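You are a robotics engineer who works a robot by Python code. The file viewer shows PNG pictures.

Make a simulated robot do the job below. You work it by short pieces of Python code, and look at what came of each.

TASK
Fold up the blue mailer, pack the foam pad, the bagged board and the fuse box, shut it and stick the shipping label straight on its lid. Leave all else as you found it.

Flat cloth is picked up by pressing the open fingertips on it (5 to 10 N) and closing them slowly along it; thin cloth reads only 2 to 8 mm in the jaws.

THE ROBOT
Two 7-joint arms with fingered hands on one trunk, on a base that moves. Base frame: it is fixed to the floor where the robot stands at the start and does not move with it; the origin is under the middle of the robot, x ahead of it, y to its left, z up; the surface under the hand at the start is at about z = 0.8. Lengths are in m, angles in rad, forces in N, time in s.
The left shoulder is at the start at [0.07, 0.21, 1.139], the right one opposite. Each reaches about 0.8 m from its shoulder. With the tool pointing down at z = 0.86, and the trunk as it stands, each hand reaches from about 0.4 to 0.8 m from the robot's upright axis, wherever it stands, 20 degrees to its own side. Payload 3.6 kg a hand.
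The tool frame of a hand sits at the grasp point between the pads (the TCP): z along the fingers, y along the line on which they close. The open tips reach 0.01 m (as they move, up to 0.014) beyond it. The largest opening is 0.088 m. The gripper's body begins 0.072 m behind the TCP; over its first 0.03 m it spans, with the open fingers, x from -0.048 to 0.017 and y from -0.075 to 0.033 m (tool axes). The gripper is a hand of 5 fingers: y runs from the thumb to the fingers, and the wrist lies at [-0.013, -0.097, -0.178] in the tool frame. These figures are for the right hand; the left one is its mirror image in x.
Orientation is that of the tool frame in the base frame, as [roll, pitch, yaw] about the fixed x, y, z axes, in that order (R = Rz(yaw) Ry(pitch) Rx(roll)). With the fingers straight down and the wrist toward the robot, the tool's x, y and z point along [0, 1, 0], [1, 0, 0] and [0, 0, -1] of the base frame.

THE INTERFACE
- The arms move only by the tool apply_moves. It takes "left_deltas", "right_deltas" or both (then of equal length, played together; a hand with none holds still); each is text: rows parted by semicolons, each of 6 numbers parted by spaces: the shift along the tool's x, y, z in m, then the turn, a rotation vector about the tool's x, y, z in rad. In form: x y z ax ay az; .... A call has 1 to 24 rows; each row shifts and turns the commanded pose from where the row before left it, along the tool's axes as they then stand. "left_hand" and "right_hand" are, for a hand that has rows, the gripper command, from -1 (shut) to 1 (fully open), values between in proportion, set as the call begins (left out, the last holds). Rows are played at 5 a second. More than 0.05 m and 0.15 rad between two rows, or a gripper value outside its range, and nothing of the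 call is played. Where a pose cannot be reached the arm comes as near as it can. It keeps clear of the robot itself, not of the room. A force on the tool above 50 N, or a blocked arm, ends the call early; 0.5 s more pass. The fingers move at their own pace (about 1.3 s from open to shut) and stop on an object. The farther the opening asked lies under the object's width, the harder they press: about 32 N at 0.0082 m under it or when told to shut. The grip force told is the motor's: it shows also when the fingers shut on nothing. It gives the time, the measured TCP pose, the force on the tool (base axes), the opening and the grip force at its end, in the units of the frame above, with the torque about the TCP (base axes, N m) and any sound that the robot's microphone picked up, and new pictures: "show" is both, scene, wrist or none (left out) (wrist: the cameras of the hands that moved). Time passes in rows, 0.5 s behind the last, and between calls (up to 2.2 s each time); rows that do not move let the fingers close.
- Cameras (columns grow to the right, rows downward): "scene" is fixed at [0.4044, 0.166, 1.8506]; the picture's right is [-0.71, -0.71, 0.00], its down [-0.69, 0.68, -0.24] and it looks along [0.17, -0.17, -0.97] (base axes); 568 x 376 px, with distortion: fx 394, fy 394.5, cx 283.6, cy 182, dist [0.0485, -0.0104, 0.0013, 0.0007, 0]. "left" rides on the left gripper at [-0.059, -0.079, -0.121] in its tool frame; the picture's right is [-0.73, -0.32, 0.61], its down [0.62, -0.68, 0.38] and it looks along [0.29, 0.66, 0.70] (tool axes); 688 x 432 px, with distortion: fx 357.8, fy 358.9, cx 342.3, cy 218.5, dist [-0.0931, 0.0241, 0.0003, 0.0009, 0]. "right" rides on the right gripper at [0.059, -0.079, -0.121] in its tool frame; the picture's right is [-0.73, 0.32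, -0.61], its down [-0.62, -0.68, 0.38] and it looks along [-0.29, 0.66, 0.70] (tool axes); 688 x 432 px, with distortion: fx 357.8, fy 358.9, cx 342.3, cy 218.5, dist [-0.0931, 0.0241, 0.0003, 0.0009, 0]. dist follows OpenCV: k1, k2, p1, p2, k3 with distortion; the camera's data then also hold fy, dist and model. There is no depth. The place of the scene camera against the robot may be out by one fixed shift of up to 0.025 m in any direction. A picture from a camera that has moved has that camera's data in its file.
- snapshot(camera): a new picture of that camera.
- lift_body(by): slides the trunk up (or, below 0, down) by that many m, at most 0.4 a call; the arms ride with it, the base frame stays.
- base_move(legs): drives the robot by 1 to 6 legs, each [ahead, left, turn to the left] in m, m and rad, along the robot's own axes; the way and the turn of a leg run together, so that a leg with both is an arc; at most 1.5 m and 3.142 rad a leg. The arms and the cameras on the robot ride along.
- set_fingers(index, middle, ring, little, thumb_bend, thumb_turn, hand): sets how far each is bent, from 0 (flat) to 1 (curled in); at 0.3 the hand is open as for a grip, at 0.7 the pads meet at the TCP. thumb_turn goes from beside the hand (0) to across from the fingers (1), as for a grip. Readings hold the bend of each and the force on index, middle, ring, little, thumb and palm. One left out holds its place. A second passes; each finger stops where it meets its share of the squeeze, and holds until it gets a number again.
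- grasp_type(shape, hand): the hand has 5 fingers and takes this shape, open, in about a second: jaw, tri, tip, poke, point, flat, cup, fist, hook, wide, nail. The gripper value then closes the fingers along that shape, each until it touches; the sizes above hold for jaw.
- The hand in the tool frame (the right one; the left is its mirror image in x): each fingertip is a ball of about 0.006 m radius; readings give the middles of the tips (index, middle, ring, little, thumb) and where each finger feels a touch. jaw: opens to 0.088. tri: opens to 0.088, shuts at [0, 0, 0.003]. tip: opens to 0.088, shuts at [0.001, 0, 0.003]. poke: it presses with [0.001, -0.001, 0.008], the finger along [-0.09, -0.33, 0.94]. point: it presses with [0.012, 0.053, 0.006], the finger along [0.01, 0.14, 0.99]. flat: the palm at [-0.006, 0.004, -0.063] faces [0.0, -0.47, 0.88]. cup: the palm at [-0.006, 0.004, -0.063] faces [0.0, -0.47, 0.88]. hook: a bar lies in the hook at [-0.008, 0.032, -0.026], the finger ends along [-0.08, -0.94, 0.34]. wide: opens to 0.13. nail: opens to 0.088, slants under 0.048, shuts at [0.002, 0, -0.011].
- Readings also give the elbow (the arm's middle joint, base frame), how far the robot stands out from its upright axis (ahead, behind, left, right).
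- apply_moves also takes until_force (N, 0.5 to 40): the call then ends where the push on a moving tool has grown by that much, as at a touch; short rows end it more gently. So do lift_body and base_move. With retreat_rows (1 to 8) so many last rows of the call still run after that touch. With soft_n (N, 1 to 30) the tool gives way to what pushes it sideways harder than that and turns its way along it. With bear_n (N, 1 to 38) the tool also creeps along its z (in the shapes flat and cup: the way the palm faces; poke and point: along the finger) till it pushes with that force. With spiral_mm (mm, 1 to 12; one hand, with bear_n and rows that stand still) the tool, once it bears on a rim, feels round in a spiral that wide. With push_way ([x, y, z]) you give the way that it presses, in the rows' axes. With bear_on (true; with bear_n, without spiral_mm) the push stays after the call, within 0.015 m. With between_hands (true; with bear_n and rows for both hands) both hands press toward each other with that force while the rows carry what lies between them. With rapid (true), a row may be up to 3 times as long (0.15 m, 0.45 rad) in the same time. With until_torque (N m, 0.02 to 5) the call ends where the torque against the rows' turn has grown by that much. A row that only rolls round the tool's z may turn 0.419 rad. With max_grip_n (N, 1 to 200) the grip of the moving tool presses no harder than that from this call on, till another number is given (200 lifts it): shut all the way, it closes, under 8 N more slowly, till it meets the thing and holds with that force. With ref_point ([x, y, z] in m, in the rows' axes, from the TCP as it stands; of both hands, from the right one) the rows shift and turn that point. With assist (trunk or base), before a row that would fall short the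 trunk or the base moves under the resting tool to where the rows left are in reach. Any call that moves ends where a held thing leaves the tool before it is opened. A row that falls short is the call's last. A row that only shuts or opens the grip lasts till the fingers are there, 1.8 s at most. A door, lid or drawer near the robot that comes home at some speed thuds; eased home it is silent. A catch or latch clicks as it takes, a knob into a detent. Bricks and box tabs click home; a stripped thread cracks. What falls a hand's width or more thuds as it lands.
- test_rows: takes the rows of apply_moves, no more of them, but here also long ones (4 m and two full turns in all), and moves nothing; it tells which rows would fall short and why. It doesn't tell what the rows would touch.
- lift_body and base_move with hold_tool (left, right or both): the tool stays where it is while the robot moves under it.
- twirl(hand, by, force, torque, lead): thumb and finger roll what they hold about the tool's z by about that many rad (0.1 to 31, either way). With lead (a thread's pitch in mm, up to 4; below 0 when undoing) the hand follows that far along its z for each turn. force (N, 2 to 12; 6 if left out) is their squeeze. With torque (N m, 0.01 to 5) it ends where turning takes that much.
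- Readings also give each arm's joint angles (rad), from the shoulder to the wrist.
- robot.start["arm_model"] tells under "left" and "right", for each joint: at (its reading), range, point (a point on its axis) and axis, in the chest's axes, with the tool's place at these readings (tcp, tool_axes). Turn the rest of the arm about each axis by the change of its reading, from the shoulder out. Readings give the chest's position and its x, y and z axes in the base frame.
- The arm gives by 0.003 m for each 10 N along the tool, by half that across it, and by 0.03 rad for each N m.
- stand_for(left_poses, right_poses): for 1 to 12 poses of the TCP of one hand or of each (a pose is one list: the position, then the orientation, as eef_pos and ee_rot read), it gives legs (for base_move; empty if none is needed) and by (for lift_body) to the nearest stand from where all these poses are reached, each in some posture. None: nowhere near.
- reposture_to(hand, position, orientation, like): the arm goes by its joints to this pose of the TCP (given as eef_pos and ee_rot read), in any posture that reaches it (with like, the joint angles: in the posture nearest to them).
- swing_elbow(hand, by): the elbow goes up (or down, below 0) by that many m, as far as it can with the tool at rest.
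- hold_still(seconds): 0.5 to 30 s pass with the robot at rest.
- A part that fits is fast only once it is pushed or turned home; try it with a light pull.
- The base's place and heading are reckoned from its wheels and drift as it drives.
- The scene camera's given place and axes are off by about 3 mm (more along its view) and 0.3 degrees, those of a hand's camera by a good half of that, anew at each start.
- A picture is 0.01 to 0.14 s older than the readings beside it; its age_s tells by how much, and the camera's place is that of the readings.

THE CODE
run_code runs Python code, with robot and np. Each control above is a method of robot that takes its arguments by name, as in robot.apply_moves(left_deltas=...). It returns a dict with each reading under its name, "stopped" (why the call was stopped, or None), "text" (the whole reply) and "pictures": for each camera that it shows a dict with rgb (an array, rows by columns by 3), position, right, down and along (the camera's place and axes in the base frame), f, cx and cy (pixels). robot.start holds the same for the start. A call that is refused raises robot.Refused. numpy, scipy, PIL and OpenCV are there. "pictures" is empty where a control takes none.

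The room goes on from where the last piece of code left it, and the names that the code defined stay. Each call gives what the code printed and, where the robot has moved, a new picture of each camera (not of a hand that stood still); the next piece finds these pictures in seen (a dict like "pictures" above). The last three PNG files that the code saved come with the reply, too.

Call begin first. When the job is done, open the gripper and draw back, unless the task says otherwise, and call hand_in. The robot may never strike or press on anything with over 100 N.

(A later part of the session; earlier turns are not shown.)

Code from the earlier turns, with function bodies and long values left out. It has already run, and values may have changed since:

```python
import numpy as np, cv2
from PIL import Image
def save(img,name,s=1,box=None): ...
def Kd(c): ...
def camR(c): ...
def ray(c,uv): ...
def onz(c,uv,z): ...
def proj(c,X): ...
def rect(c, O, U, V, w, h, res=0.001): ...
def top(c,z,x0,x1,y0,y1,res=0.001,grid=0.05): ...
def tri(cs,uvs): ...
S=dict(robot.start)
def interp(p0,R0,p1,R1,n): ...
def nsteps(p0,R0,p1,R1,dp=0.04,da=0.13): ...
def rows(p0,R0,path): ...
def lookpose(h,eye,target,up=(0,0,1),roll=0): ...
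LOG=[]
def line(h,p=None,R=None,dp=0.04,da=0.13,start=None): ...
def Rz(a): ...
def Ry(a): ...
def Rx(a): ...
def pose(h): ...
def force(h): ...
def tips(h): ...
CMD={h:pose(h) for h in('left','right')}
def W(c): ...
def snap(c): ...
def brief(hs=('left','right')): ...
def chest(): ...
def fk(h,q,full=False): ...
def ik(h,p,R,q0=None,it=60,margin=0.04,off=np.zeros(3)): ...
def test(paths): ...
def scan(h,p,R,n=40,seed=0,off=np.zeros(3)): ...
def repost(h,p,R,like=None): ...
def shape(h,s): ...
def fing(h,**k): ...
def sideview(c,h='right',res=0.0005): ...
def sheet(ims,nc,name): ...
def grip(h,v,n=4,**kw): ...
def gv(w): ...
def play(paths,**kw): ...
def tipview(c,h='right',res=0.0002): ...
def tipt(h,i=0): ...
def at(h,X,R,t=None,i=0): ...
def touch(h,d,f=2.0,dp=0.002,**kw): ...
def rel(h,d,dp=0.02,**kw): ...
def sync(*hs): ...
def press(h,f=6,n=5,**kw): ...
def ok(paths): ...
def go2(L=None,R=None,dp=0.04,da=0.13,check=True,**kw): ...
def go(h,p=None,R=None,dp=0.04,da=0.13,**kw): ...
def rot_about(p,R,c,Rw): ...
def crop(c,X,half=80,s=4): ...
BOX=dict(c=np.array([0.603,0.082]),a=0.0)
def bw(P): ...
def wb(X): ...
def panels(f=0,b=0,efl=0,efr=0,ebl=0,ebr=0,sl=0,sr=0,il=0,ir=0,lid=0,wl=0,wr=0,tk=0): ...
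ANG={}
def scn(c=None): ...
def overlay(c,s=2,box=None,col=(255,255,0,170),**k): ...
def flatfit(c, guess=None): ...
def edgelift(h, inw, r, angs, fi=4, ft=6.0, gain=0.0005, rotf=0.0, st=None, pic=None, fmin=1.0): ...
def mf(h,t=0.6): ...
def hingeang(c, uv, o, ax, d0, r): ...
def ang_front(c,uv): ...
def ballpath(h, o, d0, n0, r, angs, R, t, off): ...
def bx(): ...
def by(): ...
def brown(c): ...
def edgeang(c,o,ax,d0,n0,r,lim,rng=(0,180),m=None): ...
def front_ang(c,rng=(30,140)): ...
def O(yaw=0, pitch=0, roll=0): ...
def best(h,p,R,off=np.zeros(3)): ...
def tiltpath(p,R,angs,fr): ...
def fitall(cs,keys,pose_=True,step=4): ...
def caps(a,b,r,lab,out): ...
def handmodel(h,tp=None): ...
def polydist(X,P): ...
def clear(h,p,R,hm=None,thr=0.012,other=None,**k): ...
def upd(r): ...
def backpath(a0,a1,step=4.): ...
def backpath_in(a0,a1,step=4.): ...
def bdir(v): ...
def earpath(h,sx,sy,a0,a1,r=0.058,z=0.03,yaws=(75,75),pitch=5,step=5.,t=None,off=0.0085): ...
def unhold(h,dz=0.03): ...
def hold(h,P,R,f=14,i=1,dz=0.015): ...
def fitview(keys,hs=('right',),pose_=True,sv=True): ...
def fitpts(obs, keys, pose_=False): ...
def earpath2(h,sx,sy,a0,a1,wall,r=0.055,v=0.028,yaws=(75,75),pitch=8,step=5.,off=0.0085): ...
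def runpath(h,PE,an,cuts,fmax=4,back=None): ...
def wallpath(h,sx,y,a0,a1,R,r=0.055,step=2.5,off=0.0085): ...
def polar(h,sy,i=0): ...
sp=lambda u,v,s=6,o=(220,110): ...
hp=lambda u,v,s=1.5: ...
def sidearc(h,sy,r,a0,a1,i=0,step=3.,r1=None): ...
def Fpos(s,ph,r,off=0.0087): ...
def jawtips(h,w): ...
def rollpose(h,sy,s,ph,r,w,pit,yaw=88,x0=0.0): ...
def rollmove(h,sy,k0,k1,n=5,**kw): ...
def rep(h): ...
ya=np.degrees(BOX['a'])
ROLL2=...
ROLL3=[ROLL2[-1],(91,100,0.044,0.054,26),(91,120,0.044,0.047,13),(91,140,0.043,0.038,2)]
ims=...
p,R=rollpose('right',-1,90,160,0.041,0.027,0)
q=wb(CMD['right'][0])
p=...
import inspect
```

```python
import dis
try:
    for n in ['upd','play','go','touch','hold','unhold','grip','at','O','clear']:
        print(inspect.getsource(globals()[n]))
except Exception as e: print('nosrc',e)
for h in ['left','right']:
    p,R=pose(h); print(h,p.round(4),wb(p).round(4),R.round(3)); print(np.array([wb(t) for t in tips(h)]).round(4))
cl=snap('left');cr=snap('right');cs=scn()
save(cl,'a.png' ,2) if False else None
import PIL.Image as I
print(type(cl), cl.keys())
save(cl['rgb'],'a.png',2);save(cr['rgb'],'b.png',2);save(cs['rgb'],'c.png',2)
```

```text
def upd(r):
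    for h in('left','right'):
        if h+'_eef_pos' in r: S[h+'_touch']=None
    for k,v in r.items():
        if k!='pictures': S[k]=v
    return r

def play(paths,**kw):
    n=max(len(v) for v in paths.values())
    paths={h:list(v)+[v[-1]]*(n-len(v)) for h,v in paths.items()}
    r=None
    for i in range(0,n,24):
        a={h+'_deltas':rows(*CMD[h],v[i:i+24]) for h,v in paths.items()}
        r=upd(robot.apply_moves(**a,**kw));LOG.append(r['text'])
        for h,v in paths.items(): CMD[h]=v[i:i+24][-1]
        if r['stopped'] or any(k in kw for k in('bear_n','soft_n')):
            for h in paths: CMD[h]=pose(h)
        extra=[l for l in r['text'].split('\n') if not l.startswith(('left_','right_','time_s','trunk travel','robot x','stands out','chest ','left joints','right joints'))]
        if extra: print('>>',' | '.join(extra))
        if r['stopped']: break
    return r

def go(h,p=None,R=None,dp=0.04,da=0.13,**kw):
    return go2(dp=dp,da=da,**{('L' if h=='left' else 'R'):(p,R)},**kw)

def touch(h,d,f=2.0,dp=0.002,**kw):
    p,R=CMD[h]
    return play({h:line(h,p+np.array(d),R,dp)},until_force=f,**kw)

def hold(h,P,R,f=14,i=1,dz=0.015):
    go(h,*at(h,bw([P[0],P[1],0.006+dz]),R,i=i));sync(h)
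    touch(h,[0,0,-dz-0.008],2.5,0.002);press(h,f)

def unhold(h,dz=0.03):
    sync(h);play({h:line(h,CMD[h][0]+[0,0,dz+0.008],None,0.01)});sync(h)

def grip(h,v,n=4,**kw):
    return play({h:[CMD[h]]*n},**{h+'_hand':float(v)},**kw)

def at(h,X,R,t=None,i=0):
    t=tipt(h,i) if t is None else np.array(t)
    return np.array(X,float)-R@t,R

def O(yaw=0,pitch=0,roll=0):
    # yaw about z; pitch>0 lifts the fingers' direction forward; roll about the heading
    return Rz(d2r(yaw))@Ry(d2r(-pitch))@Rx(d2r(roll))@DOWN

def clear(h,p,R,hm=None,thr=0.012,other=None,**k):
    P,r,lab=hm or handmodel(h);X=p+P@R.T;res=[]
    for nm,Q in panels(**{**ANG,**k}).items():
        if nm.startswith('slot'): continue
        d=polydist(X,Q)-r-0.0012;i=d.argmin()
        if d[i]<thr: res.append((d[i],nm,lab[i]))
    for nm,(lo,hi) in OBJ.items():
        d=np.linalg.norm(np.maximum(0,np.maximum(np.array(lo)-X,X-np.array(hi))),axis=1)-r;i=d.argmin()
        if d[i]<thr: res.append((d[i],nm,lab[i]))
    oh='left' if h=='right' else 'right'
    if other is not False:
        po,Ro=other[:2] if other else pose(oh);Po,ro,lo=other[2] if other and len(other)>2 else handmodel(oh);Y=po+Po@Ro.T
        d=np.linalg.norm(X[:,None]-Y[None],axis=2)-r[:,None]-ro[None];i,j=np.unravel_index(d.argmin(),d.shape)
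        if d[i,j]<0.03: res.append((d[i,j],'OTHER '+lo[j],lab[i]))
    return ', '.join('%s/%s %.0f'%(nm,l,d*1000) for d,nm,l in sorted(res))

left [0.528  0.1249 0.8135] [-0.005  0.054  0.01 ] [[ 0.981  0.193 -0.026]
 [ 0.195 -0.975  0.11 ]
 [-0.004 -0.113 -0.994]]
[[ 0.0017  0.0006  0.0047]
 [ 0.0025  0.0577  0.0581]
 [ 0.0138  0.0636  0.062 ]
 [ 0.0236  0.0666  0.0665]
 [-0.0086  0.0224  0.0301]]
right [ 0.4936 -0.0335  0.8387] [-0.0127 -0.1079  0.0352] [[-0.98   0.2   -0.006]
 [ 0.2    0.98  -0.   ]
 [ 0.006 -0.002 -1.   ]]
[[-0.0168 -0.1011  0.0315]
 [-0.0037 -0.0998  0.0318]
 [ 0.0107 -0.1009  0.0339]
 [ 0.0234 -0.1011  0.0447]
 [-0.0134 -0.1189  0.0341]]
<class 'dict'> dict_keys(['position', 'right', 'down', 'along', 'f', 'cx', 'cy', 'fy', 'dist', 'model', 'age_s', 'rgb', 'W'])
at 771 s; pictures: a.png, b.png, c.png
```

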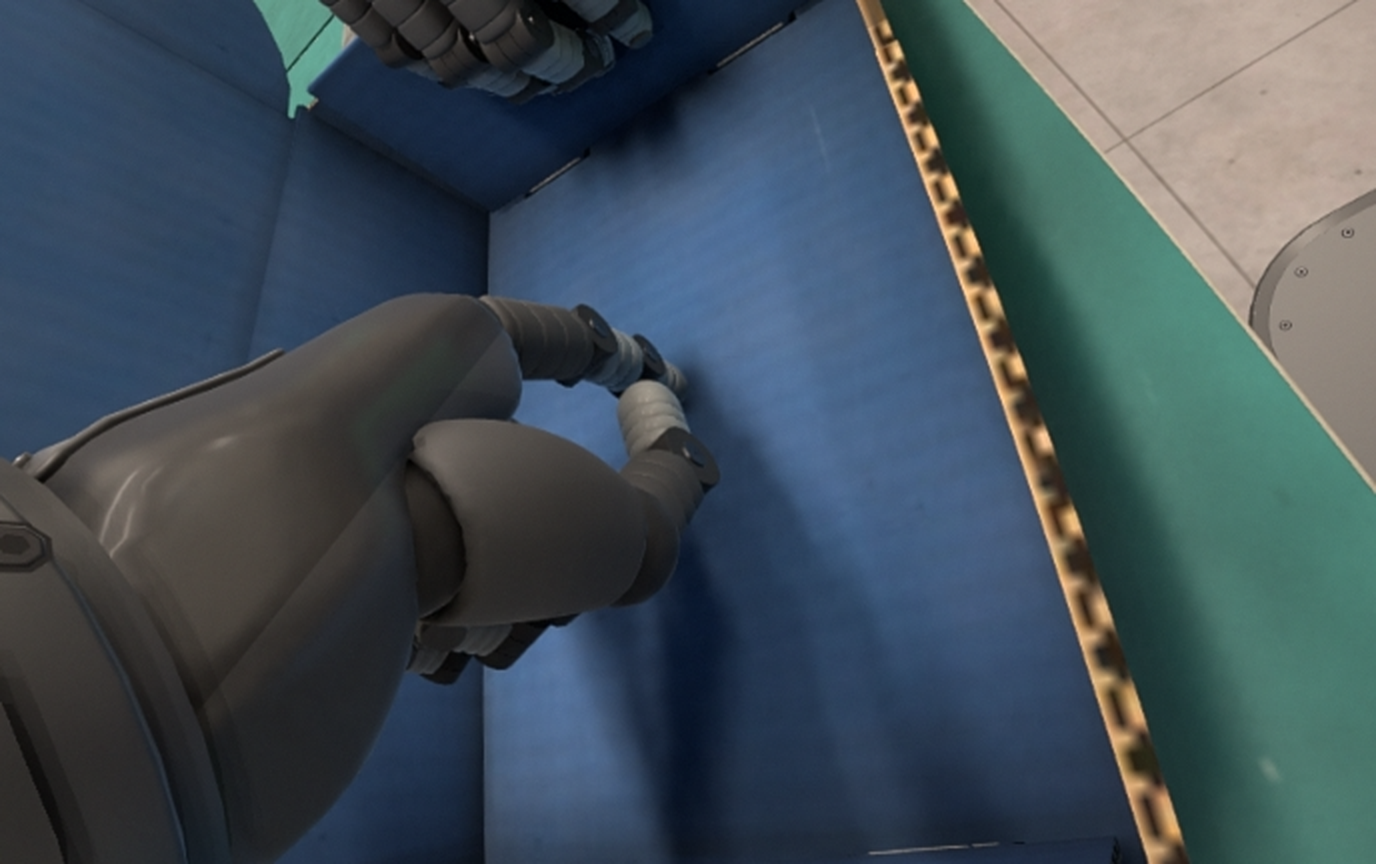

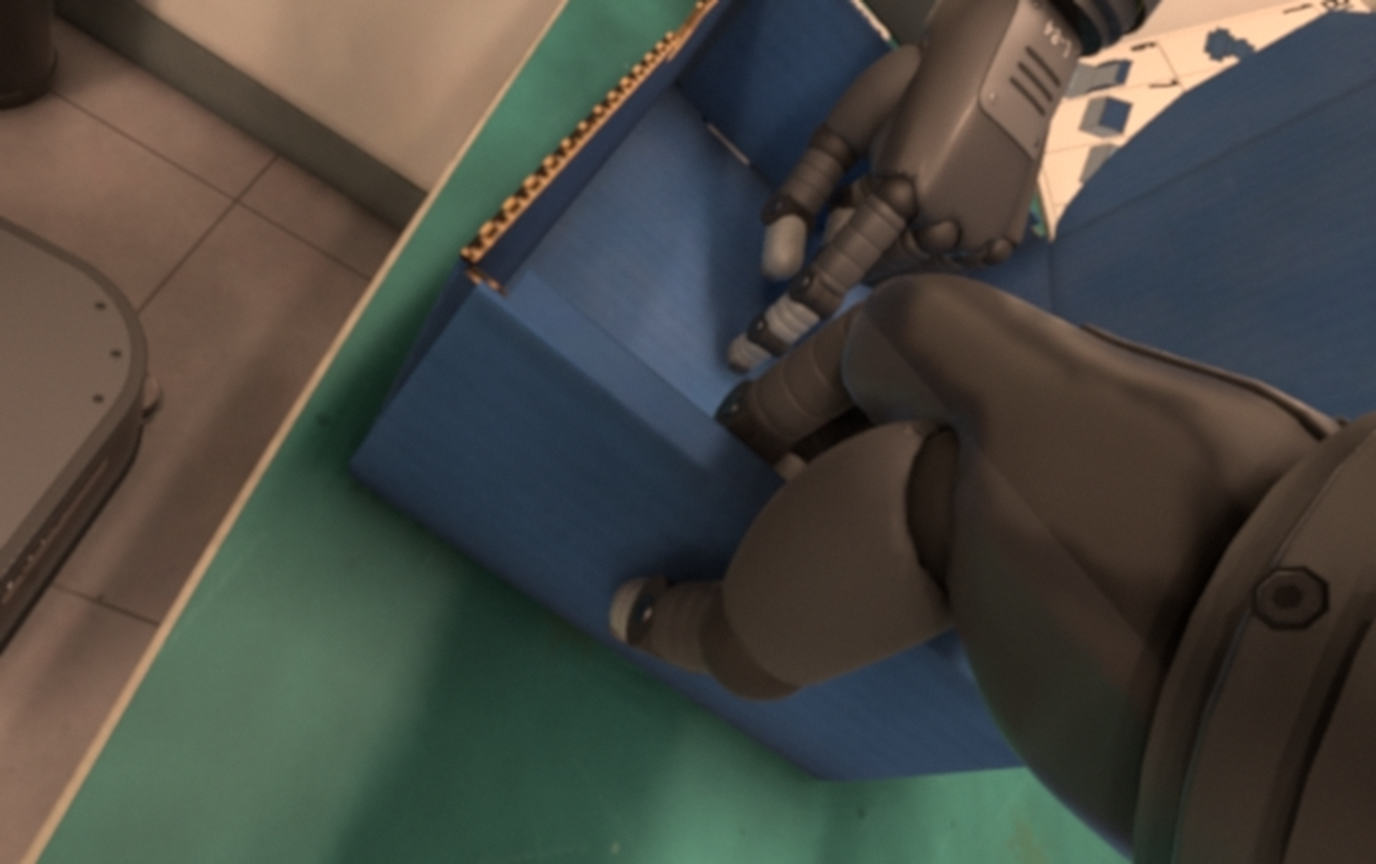

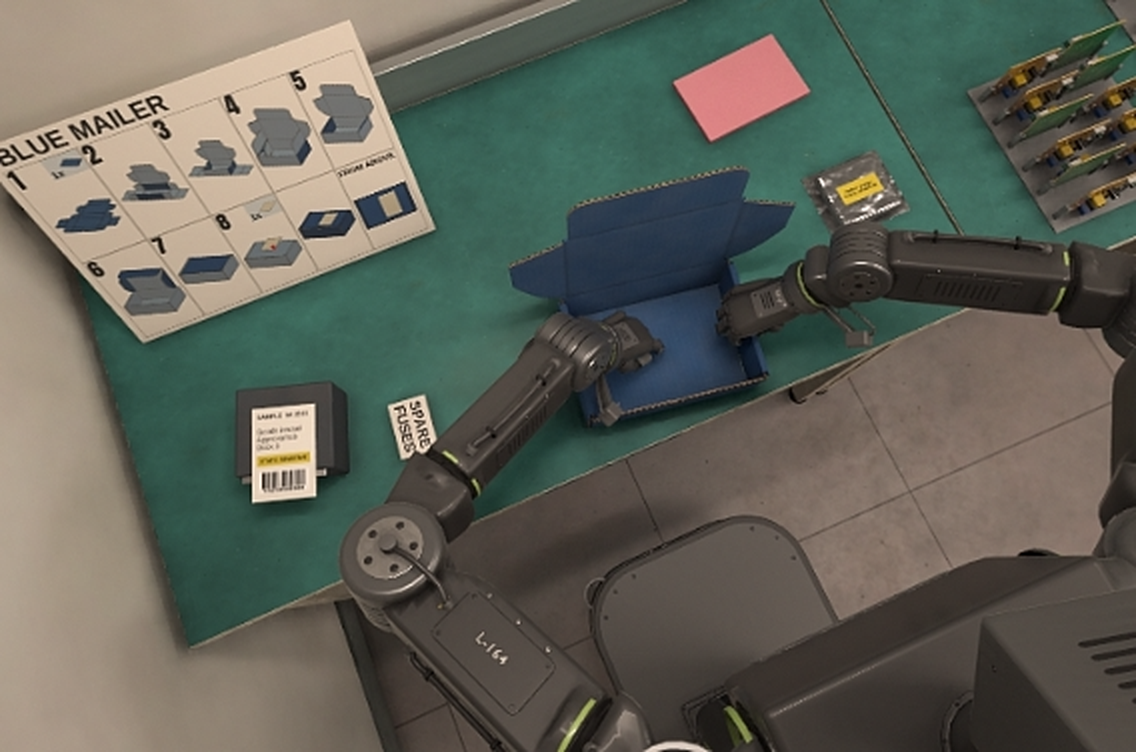

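```python
ya=np.degrees(BOX['a'])
p,R=pose('right')
for d in [0,0.015,0.026]:
    print(d,clear('right',p+bdir([d,0,0]),R))
print(CMD['right'][0]-p)
```

```text
0 sider/thumb2 -5, frontearr/thumb2 -1, innerr/little2 1, backearr/little2 6
0.015 sider/thumb2 -5, backearr/thumb2 -1, innerr/little2 1, frontearr/thumb2 2
0.026 sider/thumb2 -5, backearr/thumb2 -4, innerr/little2 1, frontearr/index2 11
[-0.0001 -0.0003 -0.0003]
at 771 s; pictures: none, as the robot has not moved
```

```python
sync('right')
grip('right',gv(0.020),n=4,max_grip_n=6);rep('right')
p,R=CMD['right']
play({'right':line('right',p+bdir([0.026,0,0]),R,0.007)});rep('right')
grip('right',-1,n=8,max_grip_n=6);rep('right')
cl=snap('left');save(cl['rgb'],'a.png',2)
```

```text
F [ 0.   0.2 -0.9] w 0.0196 [0.0, 0.0, 0.0, 0.0, 0.0, 0.1] mid [-0.0029 -0.0926  0.0321] th [-0.0131 -0.1253  0.0321]
F [-0.7 -0.8 -0.2] w 0.0196 [0.1, 0.0, 0.0, 0.1, 0.0, 0.0] mid [ 0.0216 -0.0942  0.0323] th [ 0.0115 -0.1269  0.0323]
F [1.1 3.1 0.6] w 0.0051 [3.2, 1.2, 1.2, 3.1, 5.9, 0.1] mid [ 0.0225 -0.1016  0.0307] th [ 0.0121 -0.1204  0.0325]
at 777 s; pictures: scene, right, left, a.png
```

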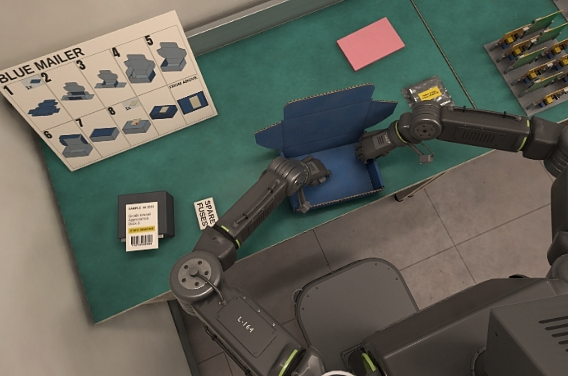

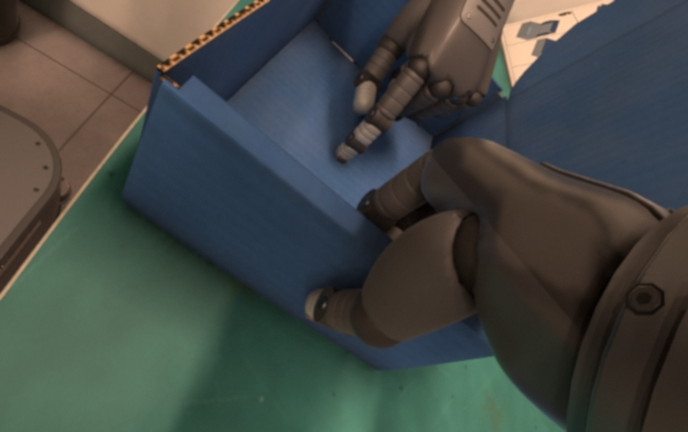

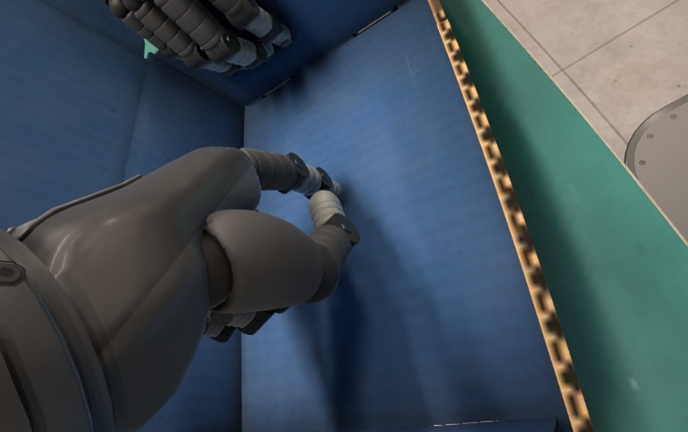

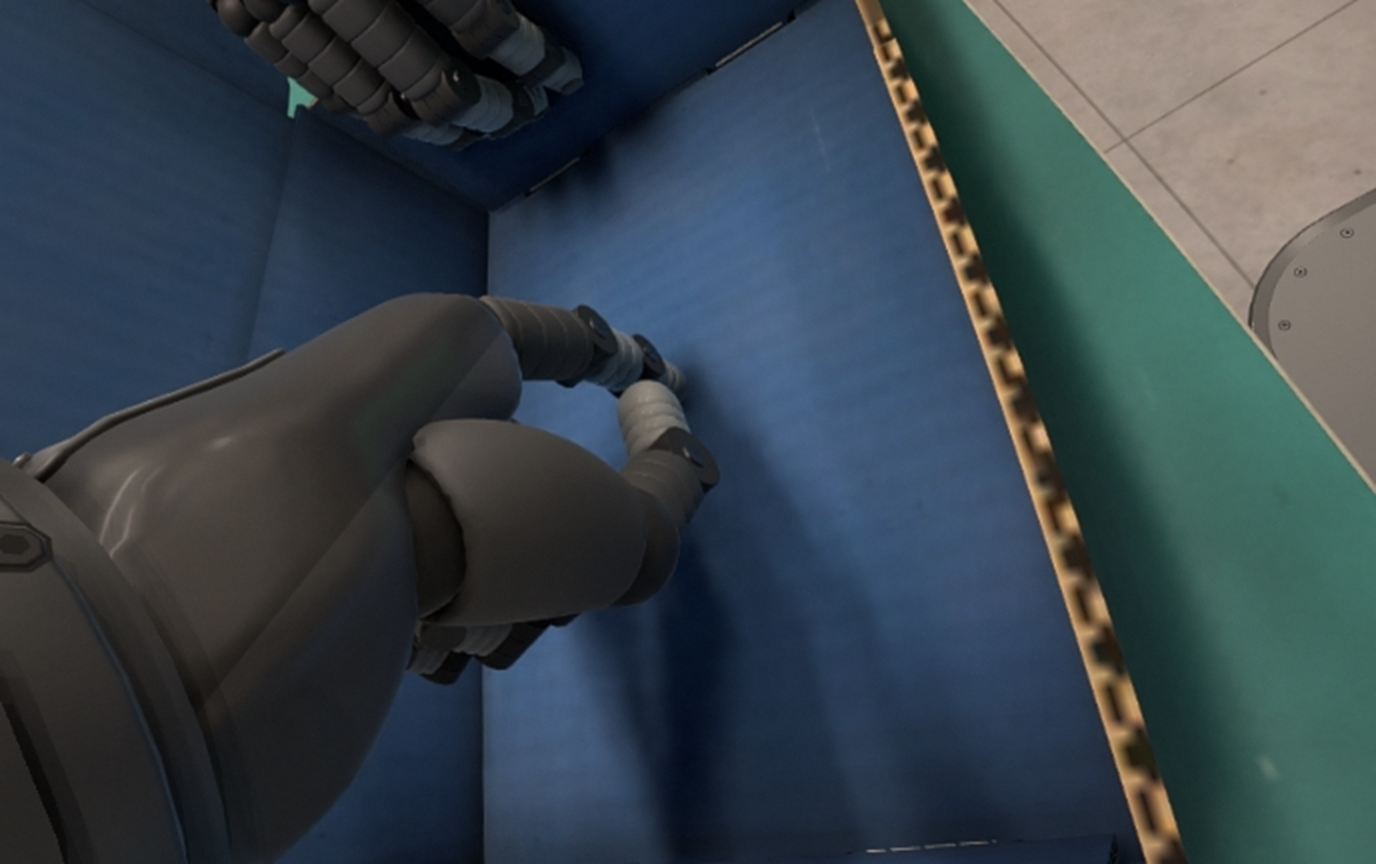

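```python
unhold('left',0.03)
Rl=O(ya-58,-3)
p1,_=at('left',bw([-0.01,-0.01,0.11]),CMD['left'][1])
print(clear('left',p1,CMD['left'][1]))
go('left',p1,None,dp=0.02)
p2,_=at('left',bw([-0.045,-0.110,0.098]),Rl)
for q,Rq in interp(*CMD['left'],p2,Rl,5): print(clear('left',q,Rq))
p3,_=at('left',bw([-0.045,-0.110,0.076]),Rl);print('low',clear('left',p3,Rl))
```

```text
OTHER palm/index2 28
OTHER palm/index2 22
OTHER palm/index1 27

low innerr/index2 -6, frontearr/index2 -3, sider/index2 -1, OTHER palm/palm 27
at 779 s; pictures: scene, left
```

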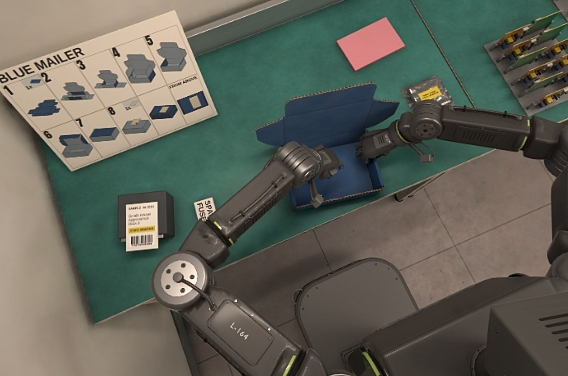

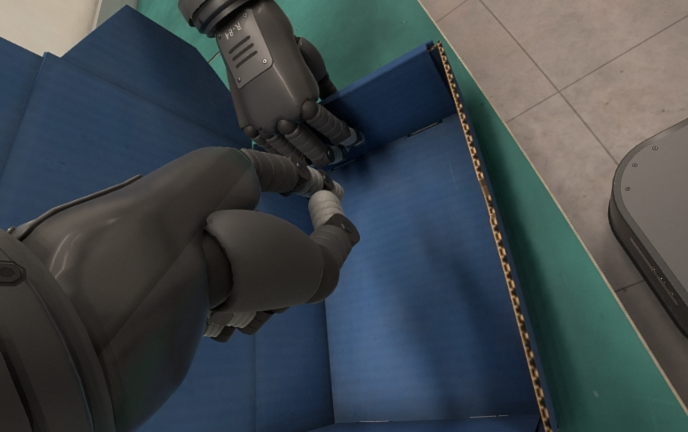

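```python
go('left',p2,Rl,dp=0.02)
cl=snap('left');cr=snap('right')
def mark(c,pts,s=2,box=None,name='a.png'):
    from PIL import Image,ImageDraw
    im=Image.fromarray(c['rgb']).resize((c['rgb'].shape[1]*s,c['rgb'].shape[0]*s),Image.LANCZOS);d=ImageDraw.Draw(im)
    for X in pts:
        u=np.array(proj(c,np.array(X))).ravel();u=(u+0.5)*s-0.5
        d.ellipse([u[0]-3,u[1]-3,u[0]+3,u[1]+3],outline=(255,255,0))
    if box: im=im.crop([b*s for b in box])
    im.save(name)
pts=[bw([x,-0.110,0.075]) for x in(-0.07,-0.045,-0.02)]
mark(cl,pts,3,(200,0,560,300),'a.png');mark(cr,pts,3,(80,0,440,300),'b.png')
print(wb(tips('left')[0]))
```

```text
[-0.0459 -0.1117  0.0988]
at 781 s; pictures: scene, left, a.png, b.png
```

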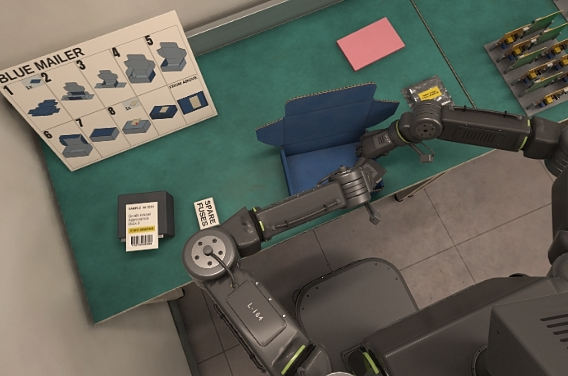

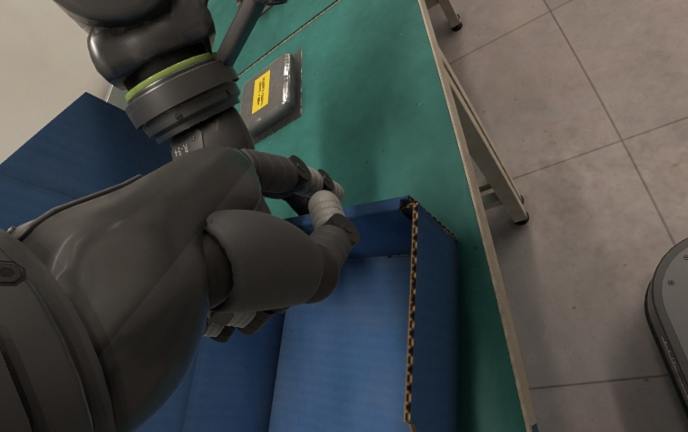

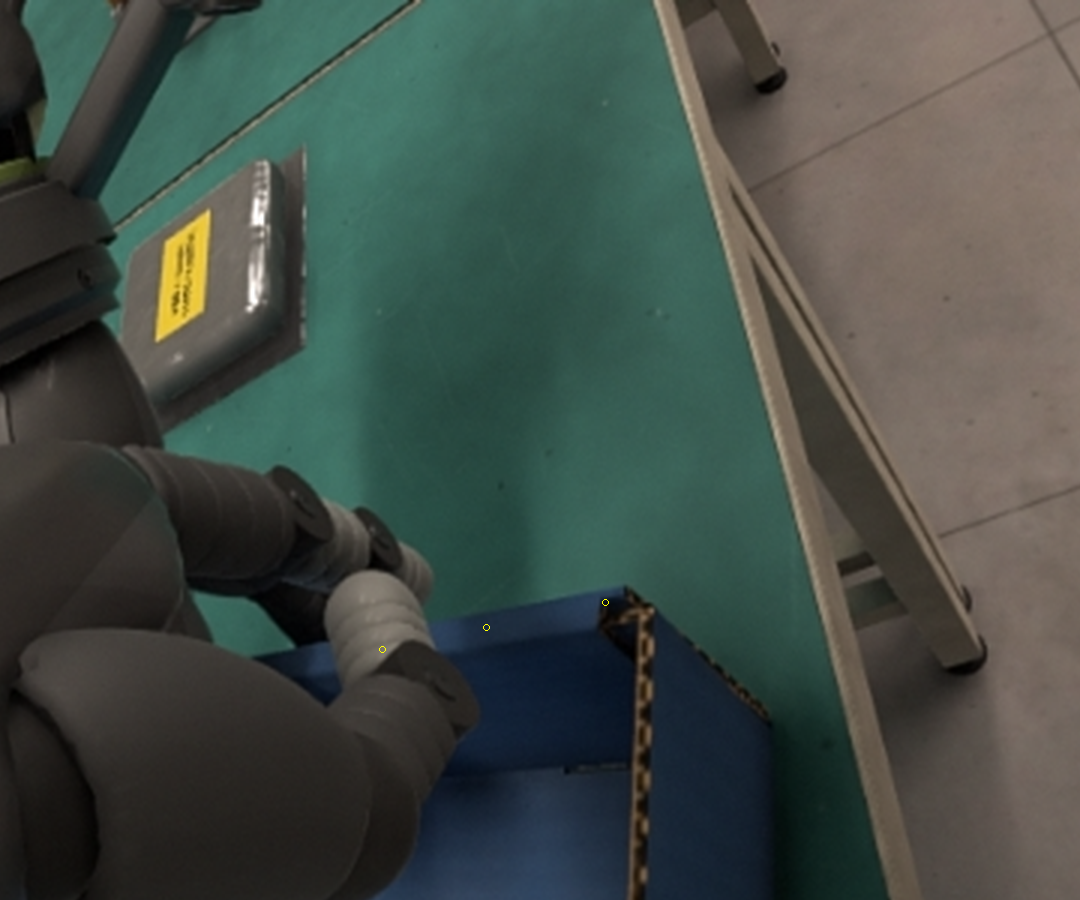

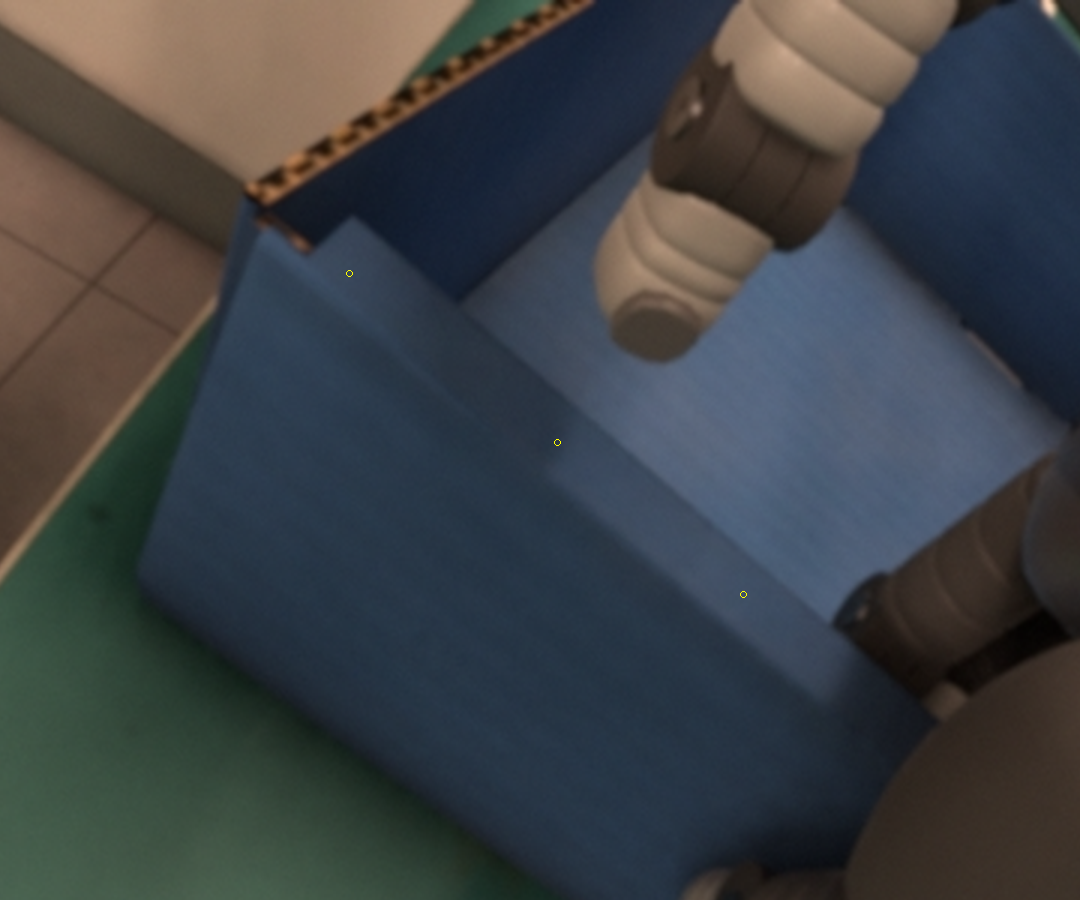

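```python
print(proj(cr,tips('left')[0])*3-np.array([240,0]))
rel('left',bdir([0,0.001,0]))
touch('left',[0,0,-0.028],2.5,0.002)
print(wb(tips('left')[0]),force('left'))
for k in range(10):
    p,R=CMD['left']
    r=play({'left':[(p+[0,0,-0.0015],R)]*2})
    print(k,wb(tips('left')[0]).round(4),force('left').round(1),force('right').round(1),r.get('heard'))
    if r.get('heard') and 'click, click' in str(r.get('heard')) or force('left')[2]>21 or r['stopped']: break
```

```text
[[667.5432 297.5713]]
>> stopped in row 12 (left hand): the force on the tool changed by as much as was asked; the commanded pose now lies on the row's line, as far along as the tool got
[-0.0458 -0.1105  0.0803] [ 0.347  -0.6161  1.3   ]
0 [-0.046 -0.111  0.08 ] [-0.5 -1.1  3.1] [-0.4 -0.4  2.1] None
1 [-0.046  -0.1111  0.0784] [ 0.1 -1.1  3.9] [-0.6  0.6  1.7] None
2 [-0.0462 -0.1121  0.0774] [-0.7 -0.4  6. ] [-0.2 -0.4  1. ] None
3 [-0.0473 -0.1135  0.0796] [-0.4  1.8  8.8] [0.5 0.1 0.7] None
4 [-0.0469 -0.1126  0.0786] [-0.2  1.2 11.7] [1.1 0.8 0.9] None
5 [-0.0456 -0.1117  0.0783] [-0.1  1.  13.5] [ 0.7 -0.2  1.6] None
6 [-0.0443 -0.1126  0.078 ] [-0.4  0.6 14. ] [0.8 0.5 0.8] None
7 [-0.0453 -0.1125  0.0783] [-0.9  0.6 18. ] [ 0.6 -0.3  0.9] None
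8 [-0.0448 -0.1121  0.0795] [-1.4 -0.8 18.1] [ 1.5 -0.1 -0.6] None
9 [-0.0447 -0.1127  0.0782] [-1.3  0.6 21.8] [ 2.  -0.3  0.1] None
at 791 s; pictures: scene, left
```

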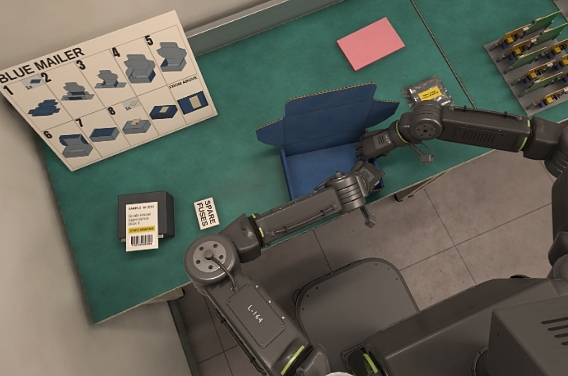

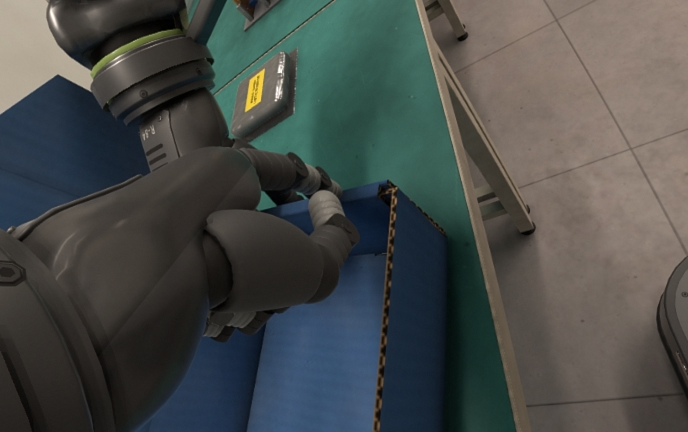

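```python
for t in LOG:
    if 'heard' in t:
        print([l for l in t.split('\n') if 'heard' in l or l.startswith('time_s') or 'wrist_force' in l])
cl=snap('left');cr=snap('right')
save(cl['rgb'],'a.png',5,(280,160,460,320)) ; save(cr['rgb'],'b.png',3,(80,0,440,300))
```

```text
['time_s: 648.9', 'left_wrist_force: [2.3, 1.3, 0.5]', 'right_wrist_force: [-1.5, -1.4, 20.6]', 'heard: click, click']
at 791 s; pictures: a.png, b.png
```

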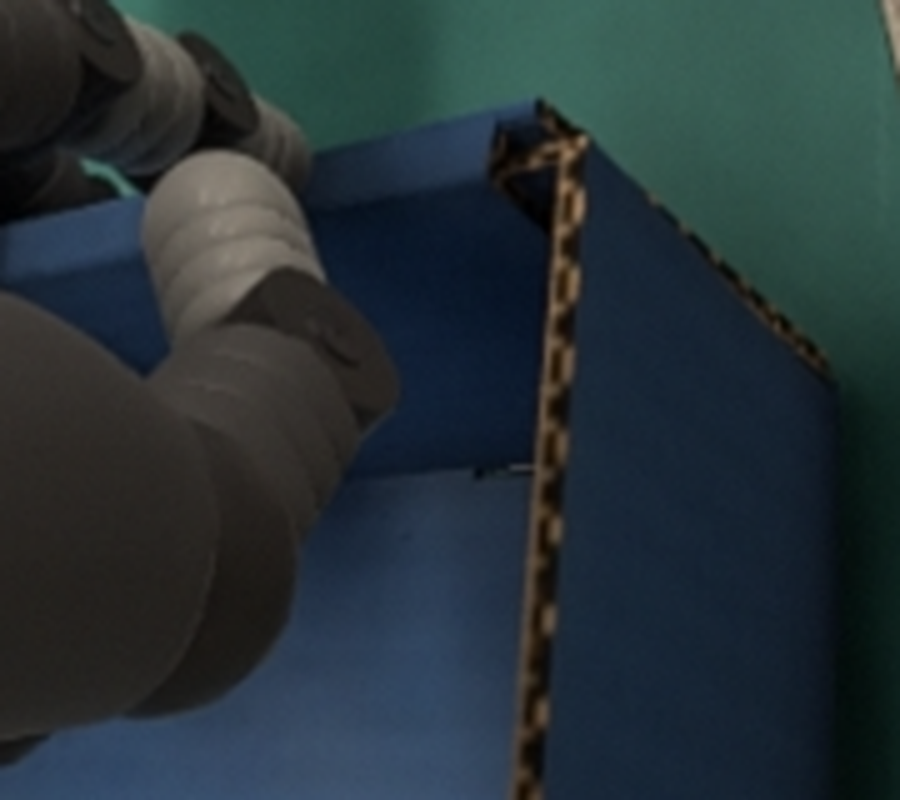

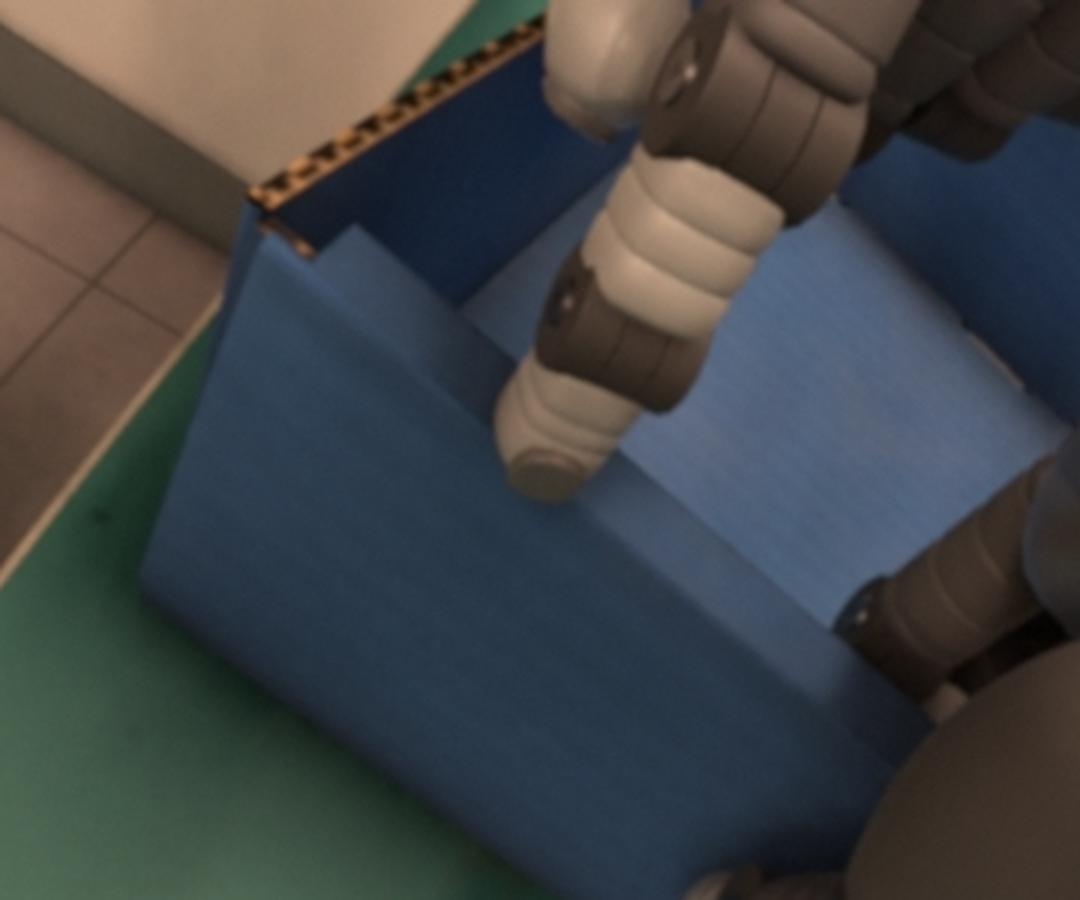

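```python
unhold('left',0.004)
print(wb(tips('left')[0]))
rel('left',bdir([0.003,0.0045,0]))
print(wb(tips('left')[0]))
touch('left',[0,0,-0.018],2.5,0.002)
print(wb(tips('left')[0]),force('left'))
for k in range(11):
    p,R=CMD['left']
    r=play({'left':[(p+[0,0,-0.0015],R)]*2})
    print(k,wb(tips('left')[0]).round(4),force('left').round(1),force('right').round(1),r.get('heard'))
    if r.get('heard') and 'click, click' in str(r.get('heard')) or force('left')[2]>21 or r['stopped'] or wb(tips('left')[0])[2]<0.072: break
cr=snap('right');save(cr['rgb'],'b.png',3,(80,0,440,300))
```

```text
[-0.0467 -0.1087  0.0776]
[-0.0466 -0.1077  0.0794]
>> stopped in row 3 (left hand): the force on the tool changed by as much as was asked; the commanded pose now lies on the row's line, as far along as the tool got
[-0.0455 -0.1045  0.0818] [-1.9622 -1.2998  3.2   ]
>> heard: click, click
0 [-0.0442 -0.1063  0.0813] [-1.5  0.9  8.2] [-0.3 -1.3  1.5] click, click
at 795 s; pictures: scene, left, b.png
```

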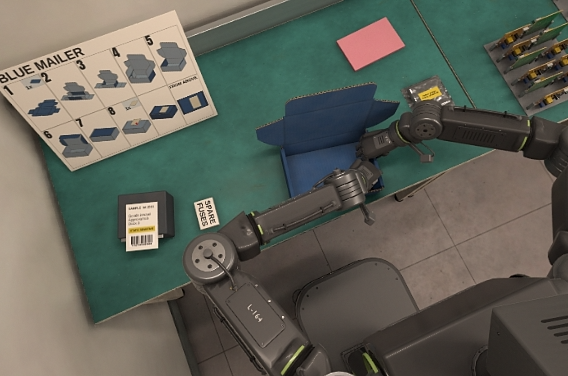

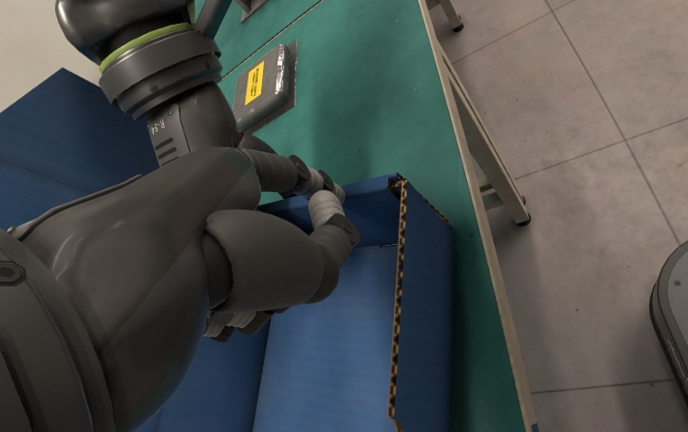

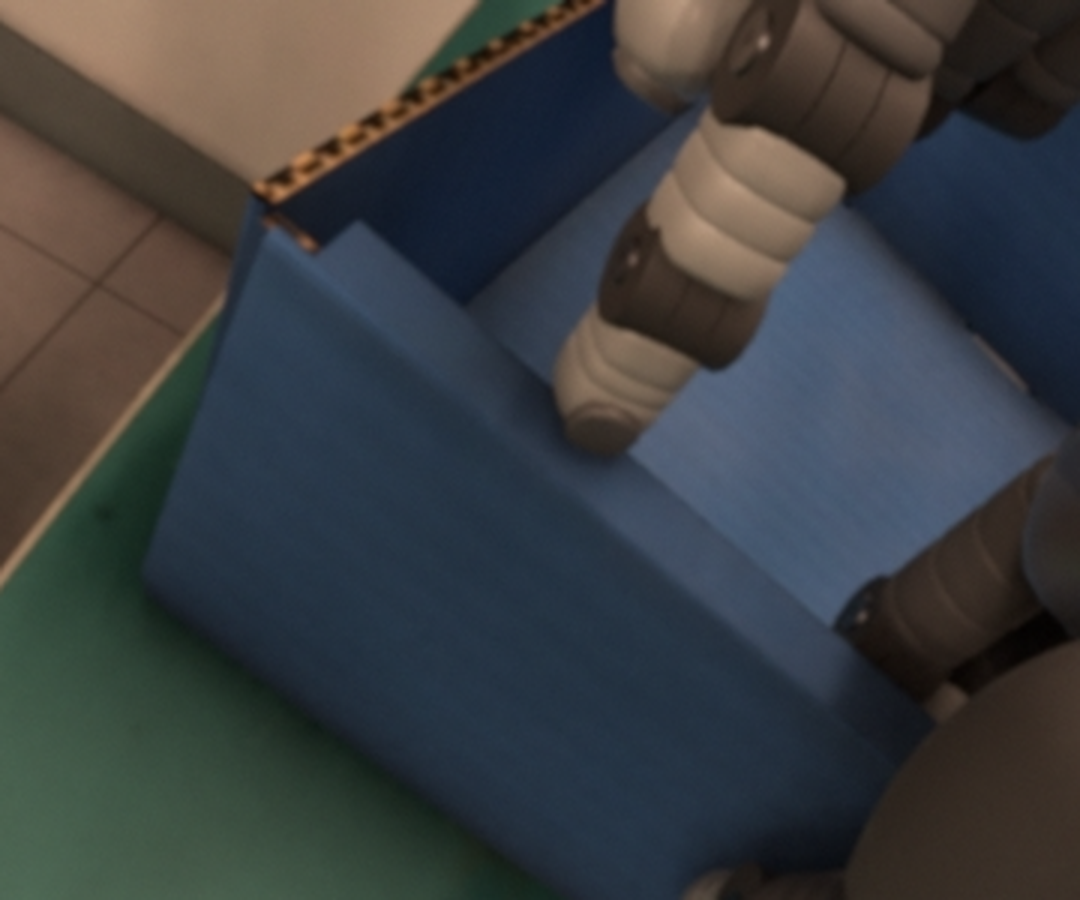

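```python
unhold('left',0.03)
p2,_=at('left',bw([-0.03,0.03,0.16]),CMD['left'][1])
go('left',p2,None,dp=0.03)
sync('right')
grip('right',gv(0.04),n=5,max_grip_n=200);rep('right')
p,R=CMD['right']
for dz in(0.03,0.06,0.09): print(clear('right',p+[0,0,dz]+bdir([-0.02,0,0]),R))
play({'right':line('right',p+[0,0,0.09]+bdir([-0.02,0,0]),R,0.015)})
cl=snap('left');cr=snap('right');save(cl['rgb'],'a.png',2);save(cr['rgb'],'b.png',2)
```

```text
F [0.7 0.6 0. ] w 0.0391 [0.0, 0.0, 0.0, 0.0, 0.0, 0.0] mid [ 0.0244 -0.0855  0.0313] th [ 0.013  -0.1383  0.0327]
at 803 s; pictures: scene, right, left, a.png, b.png
```

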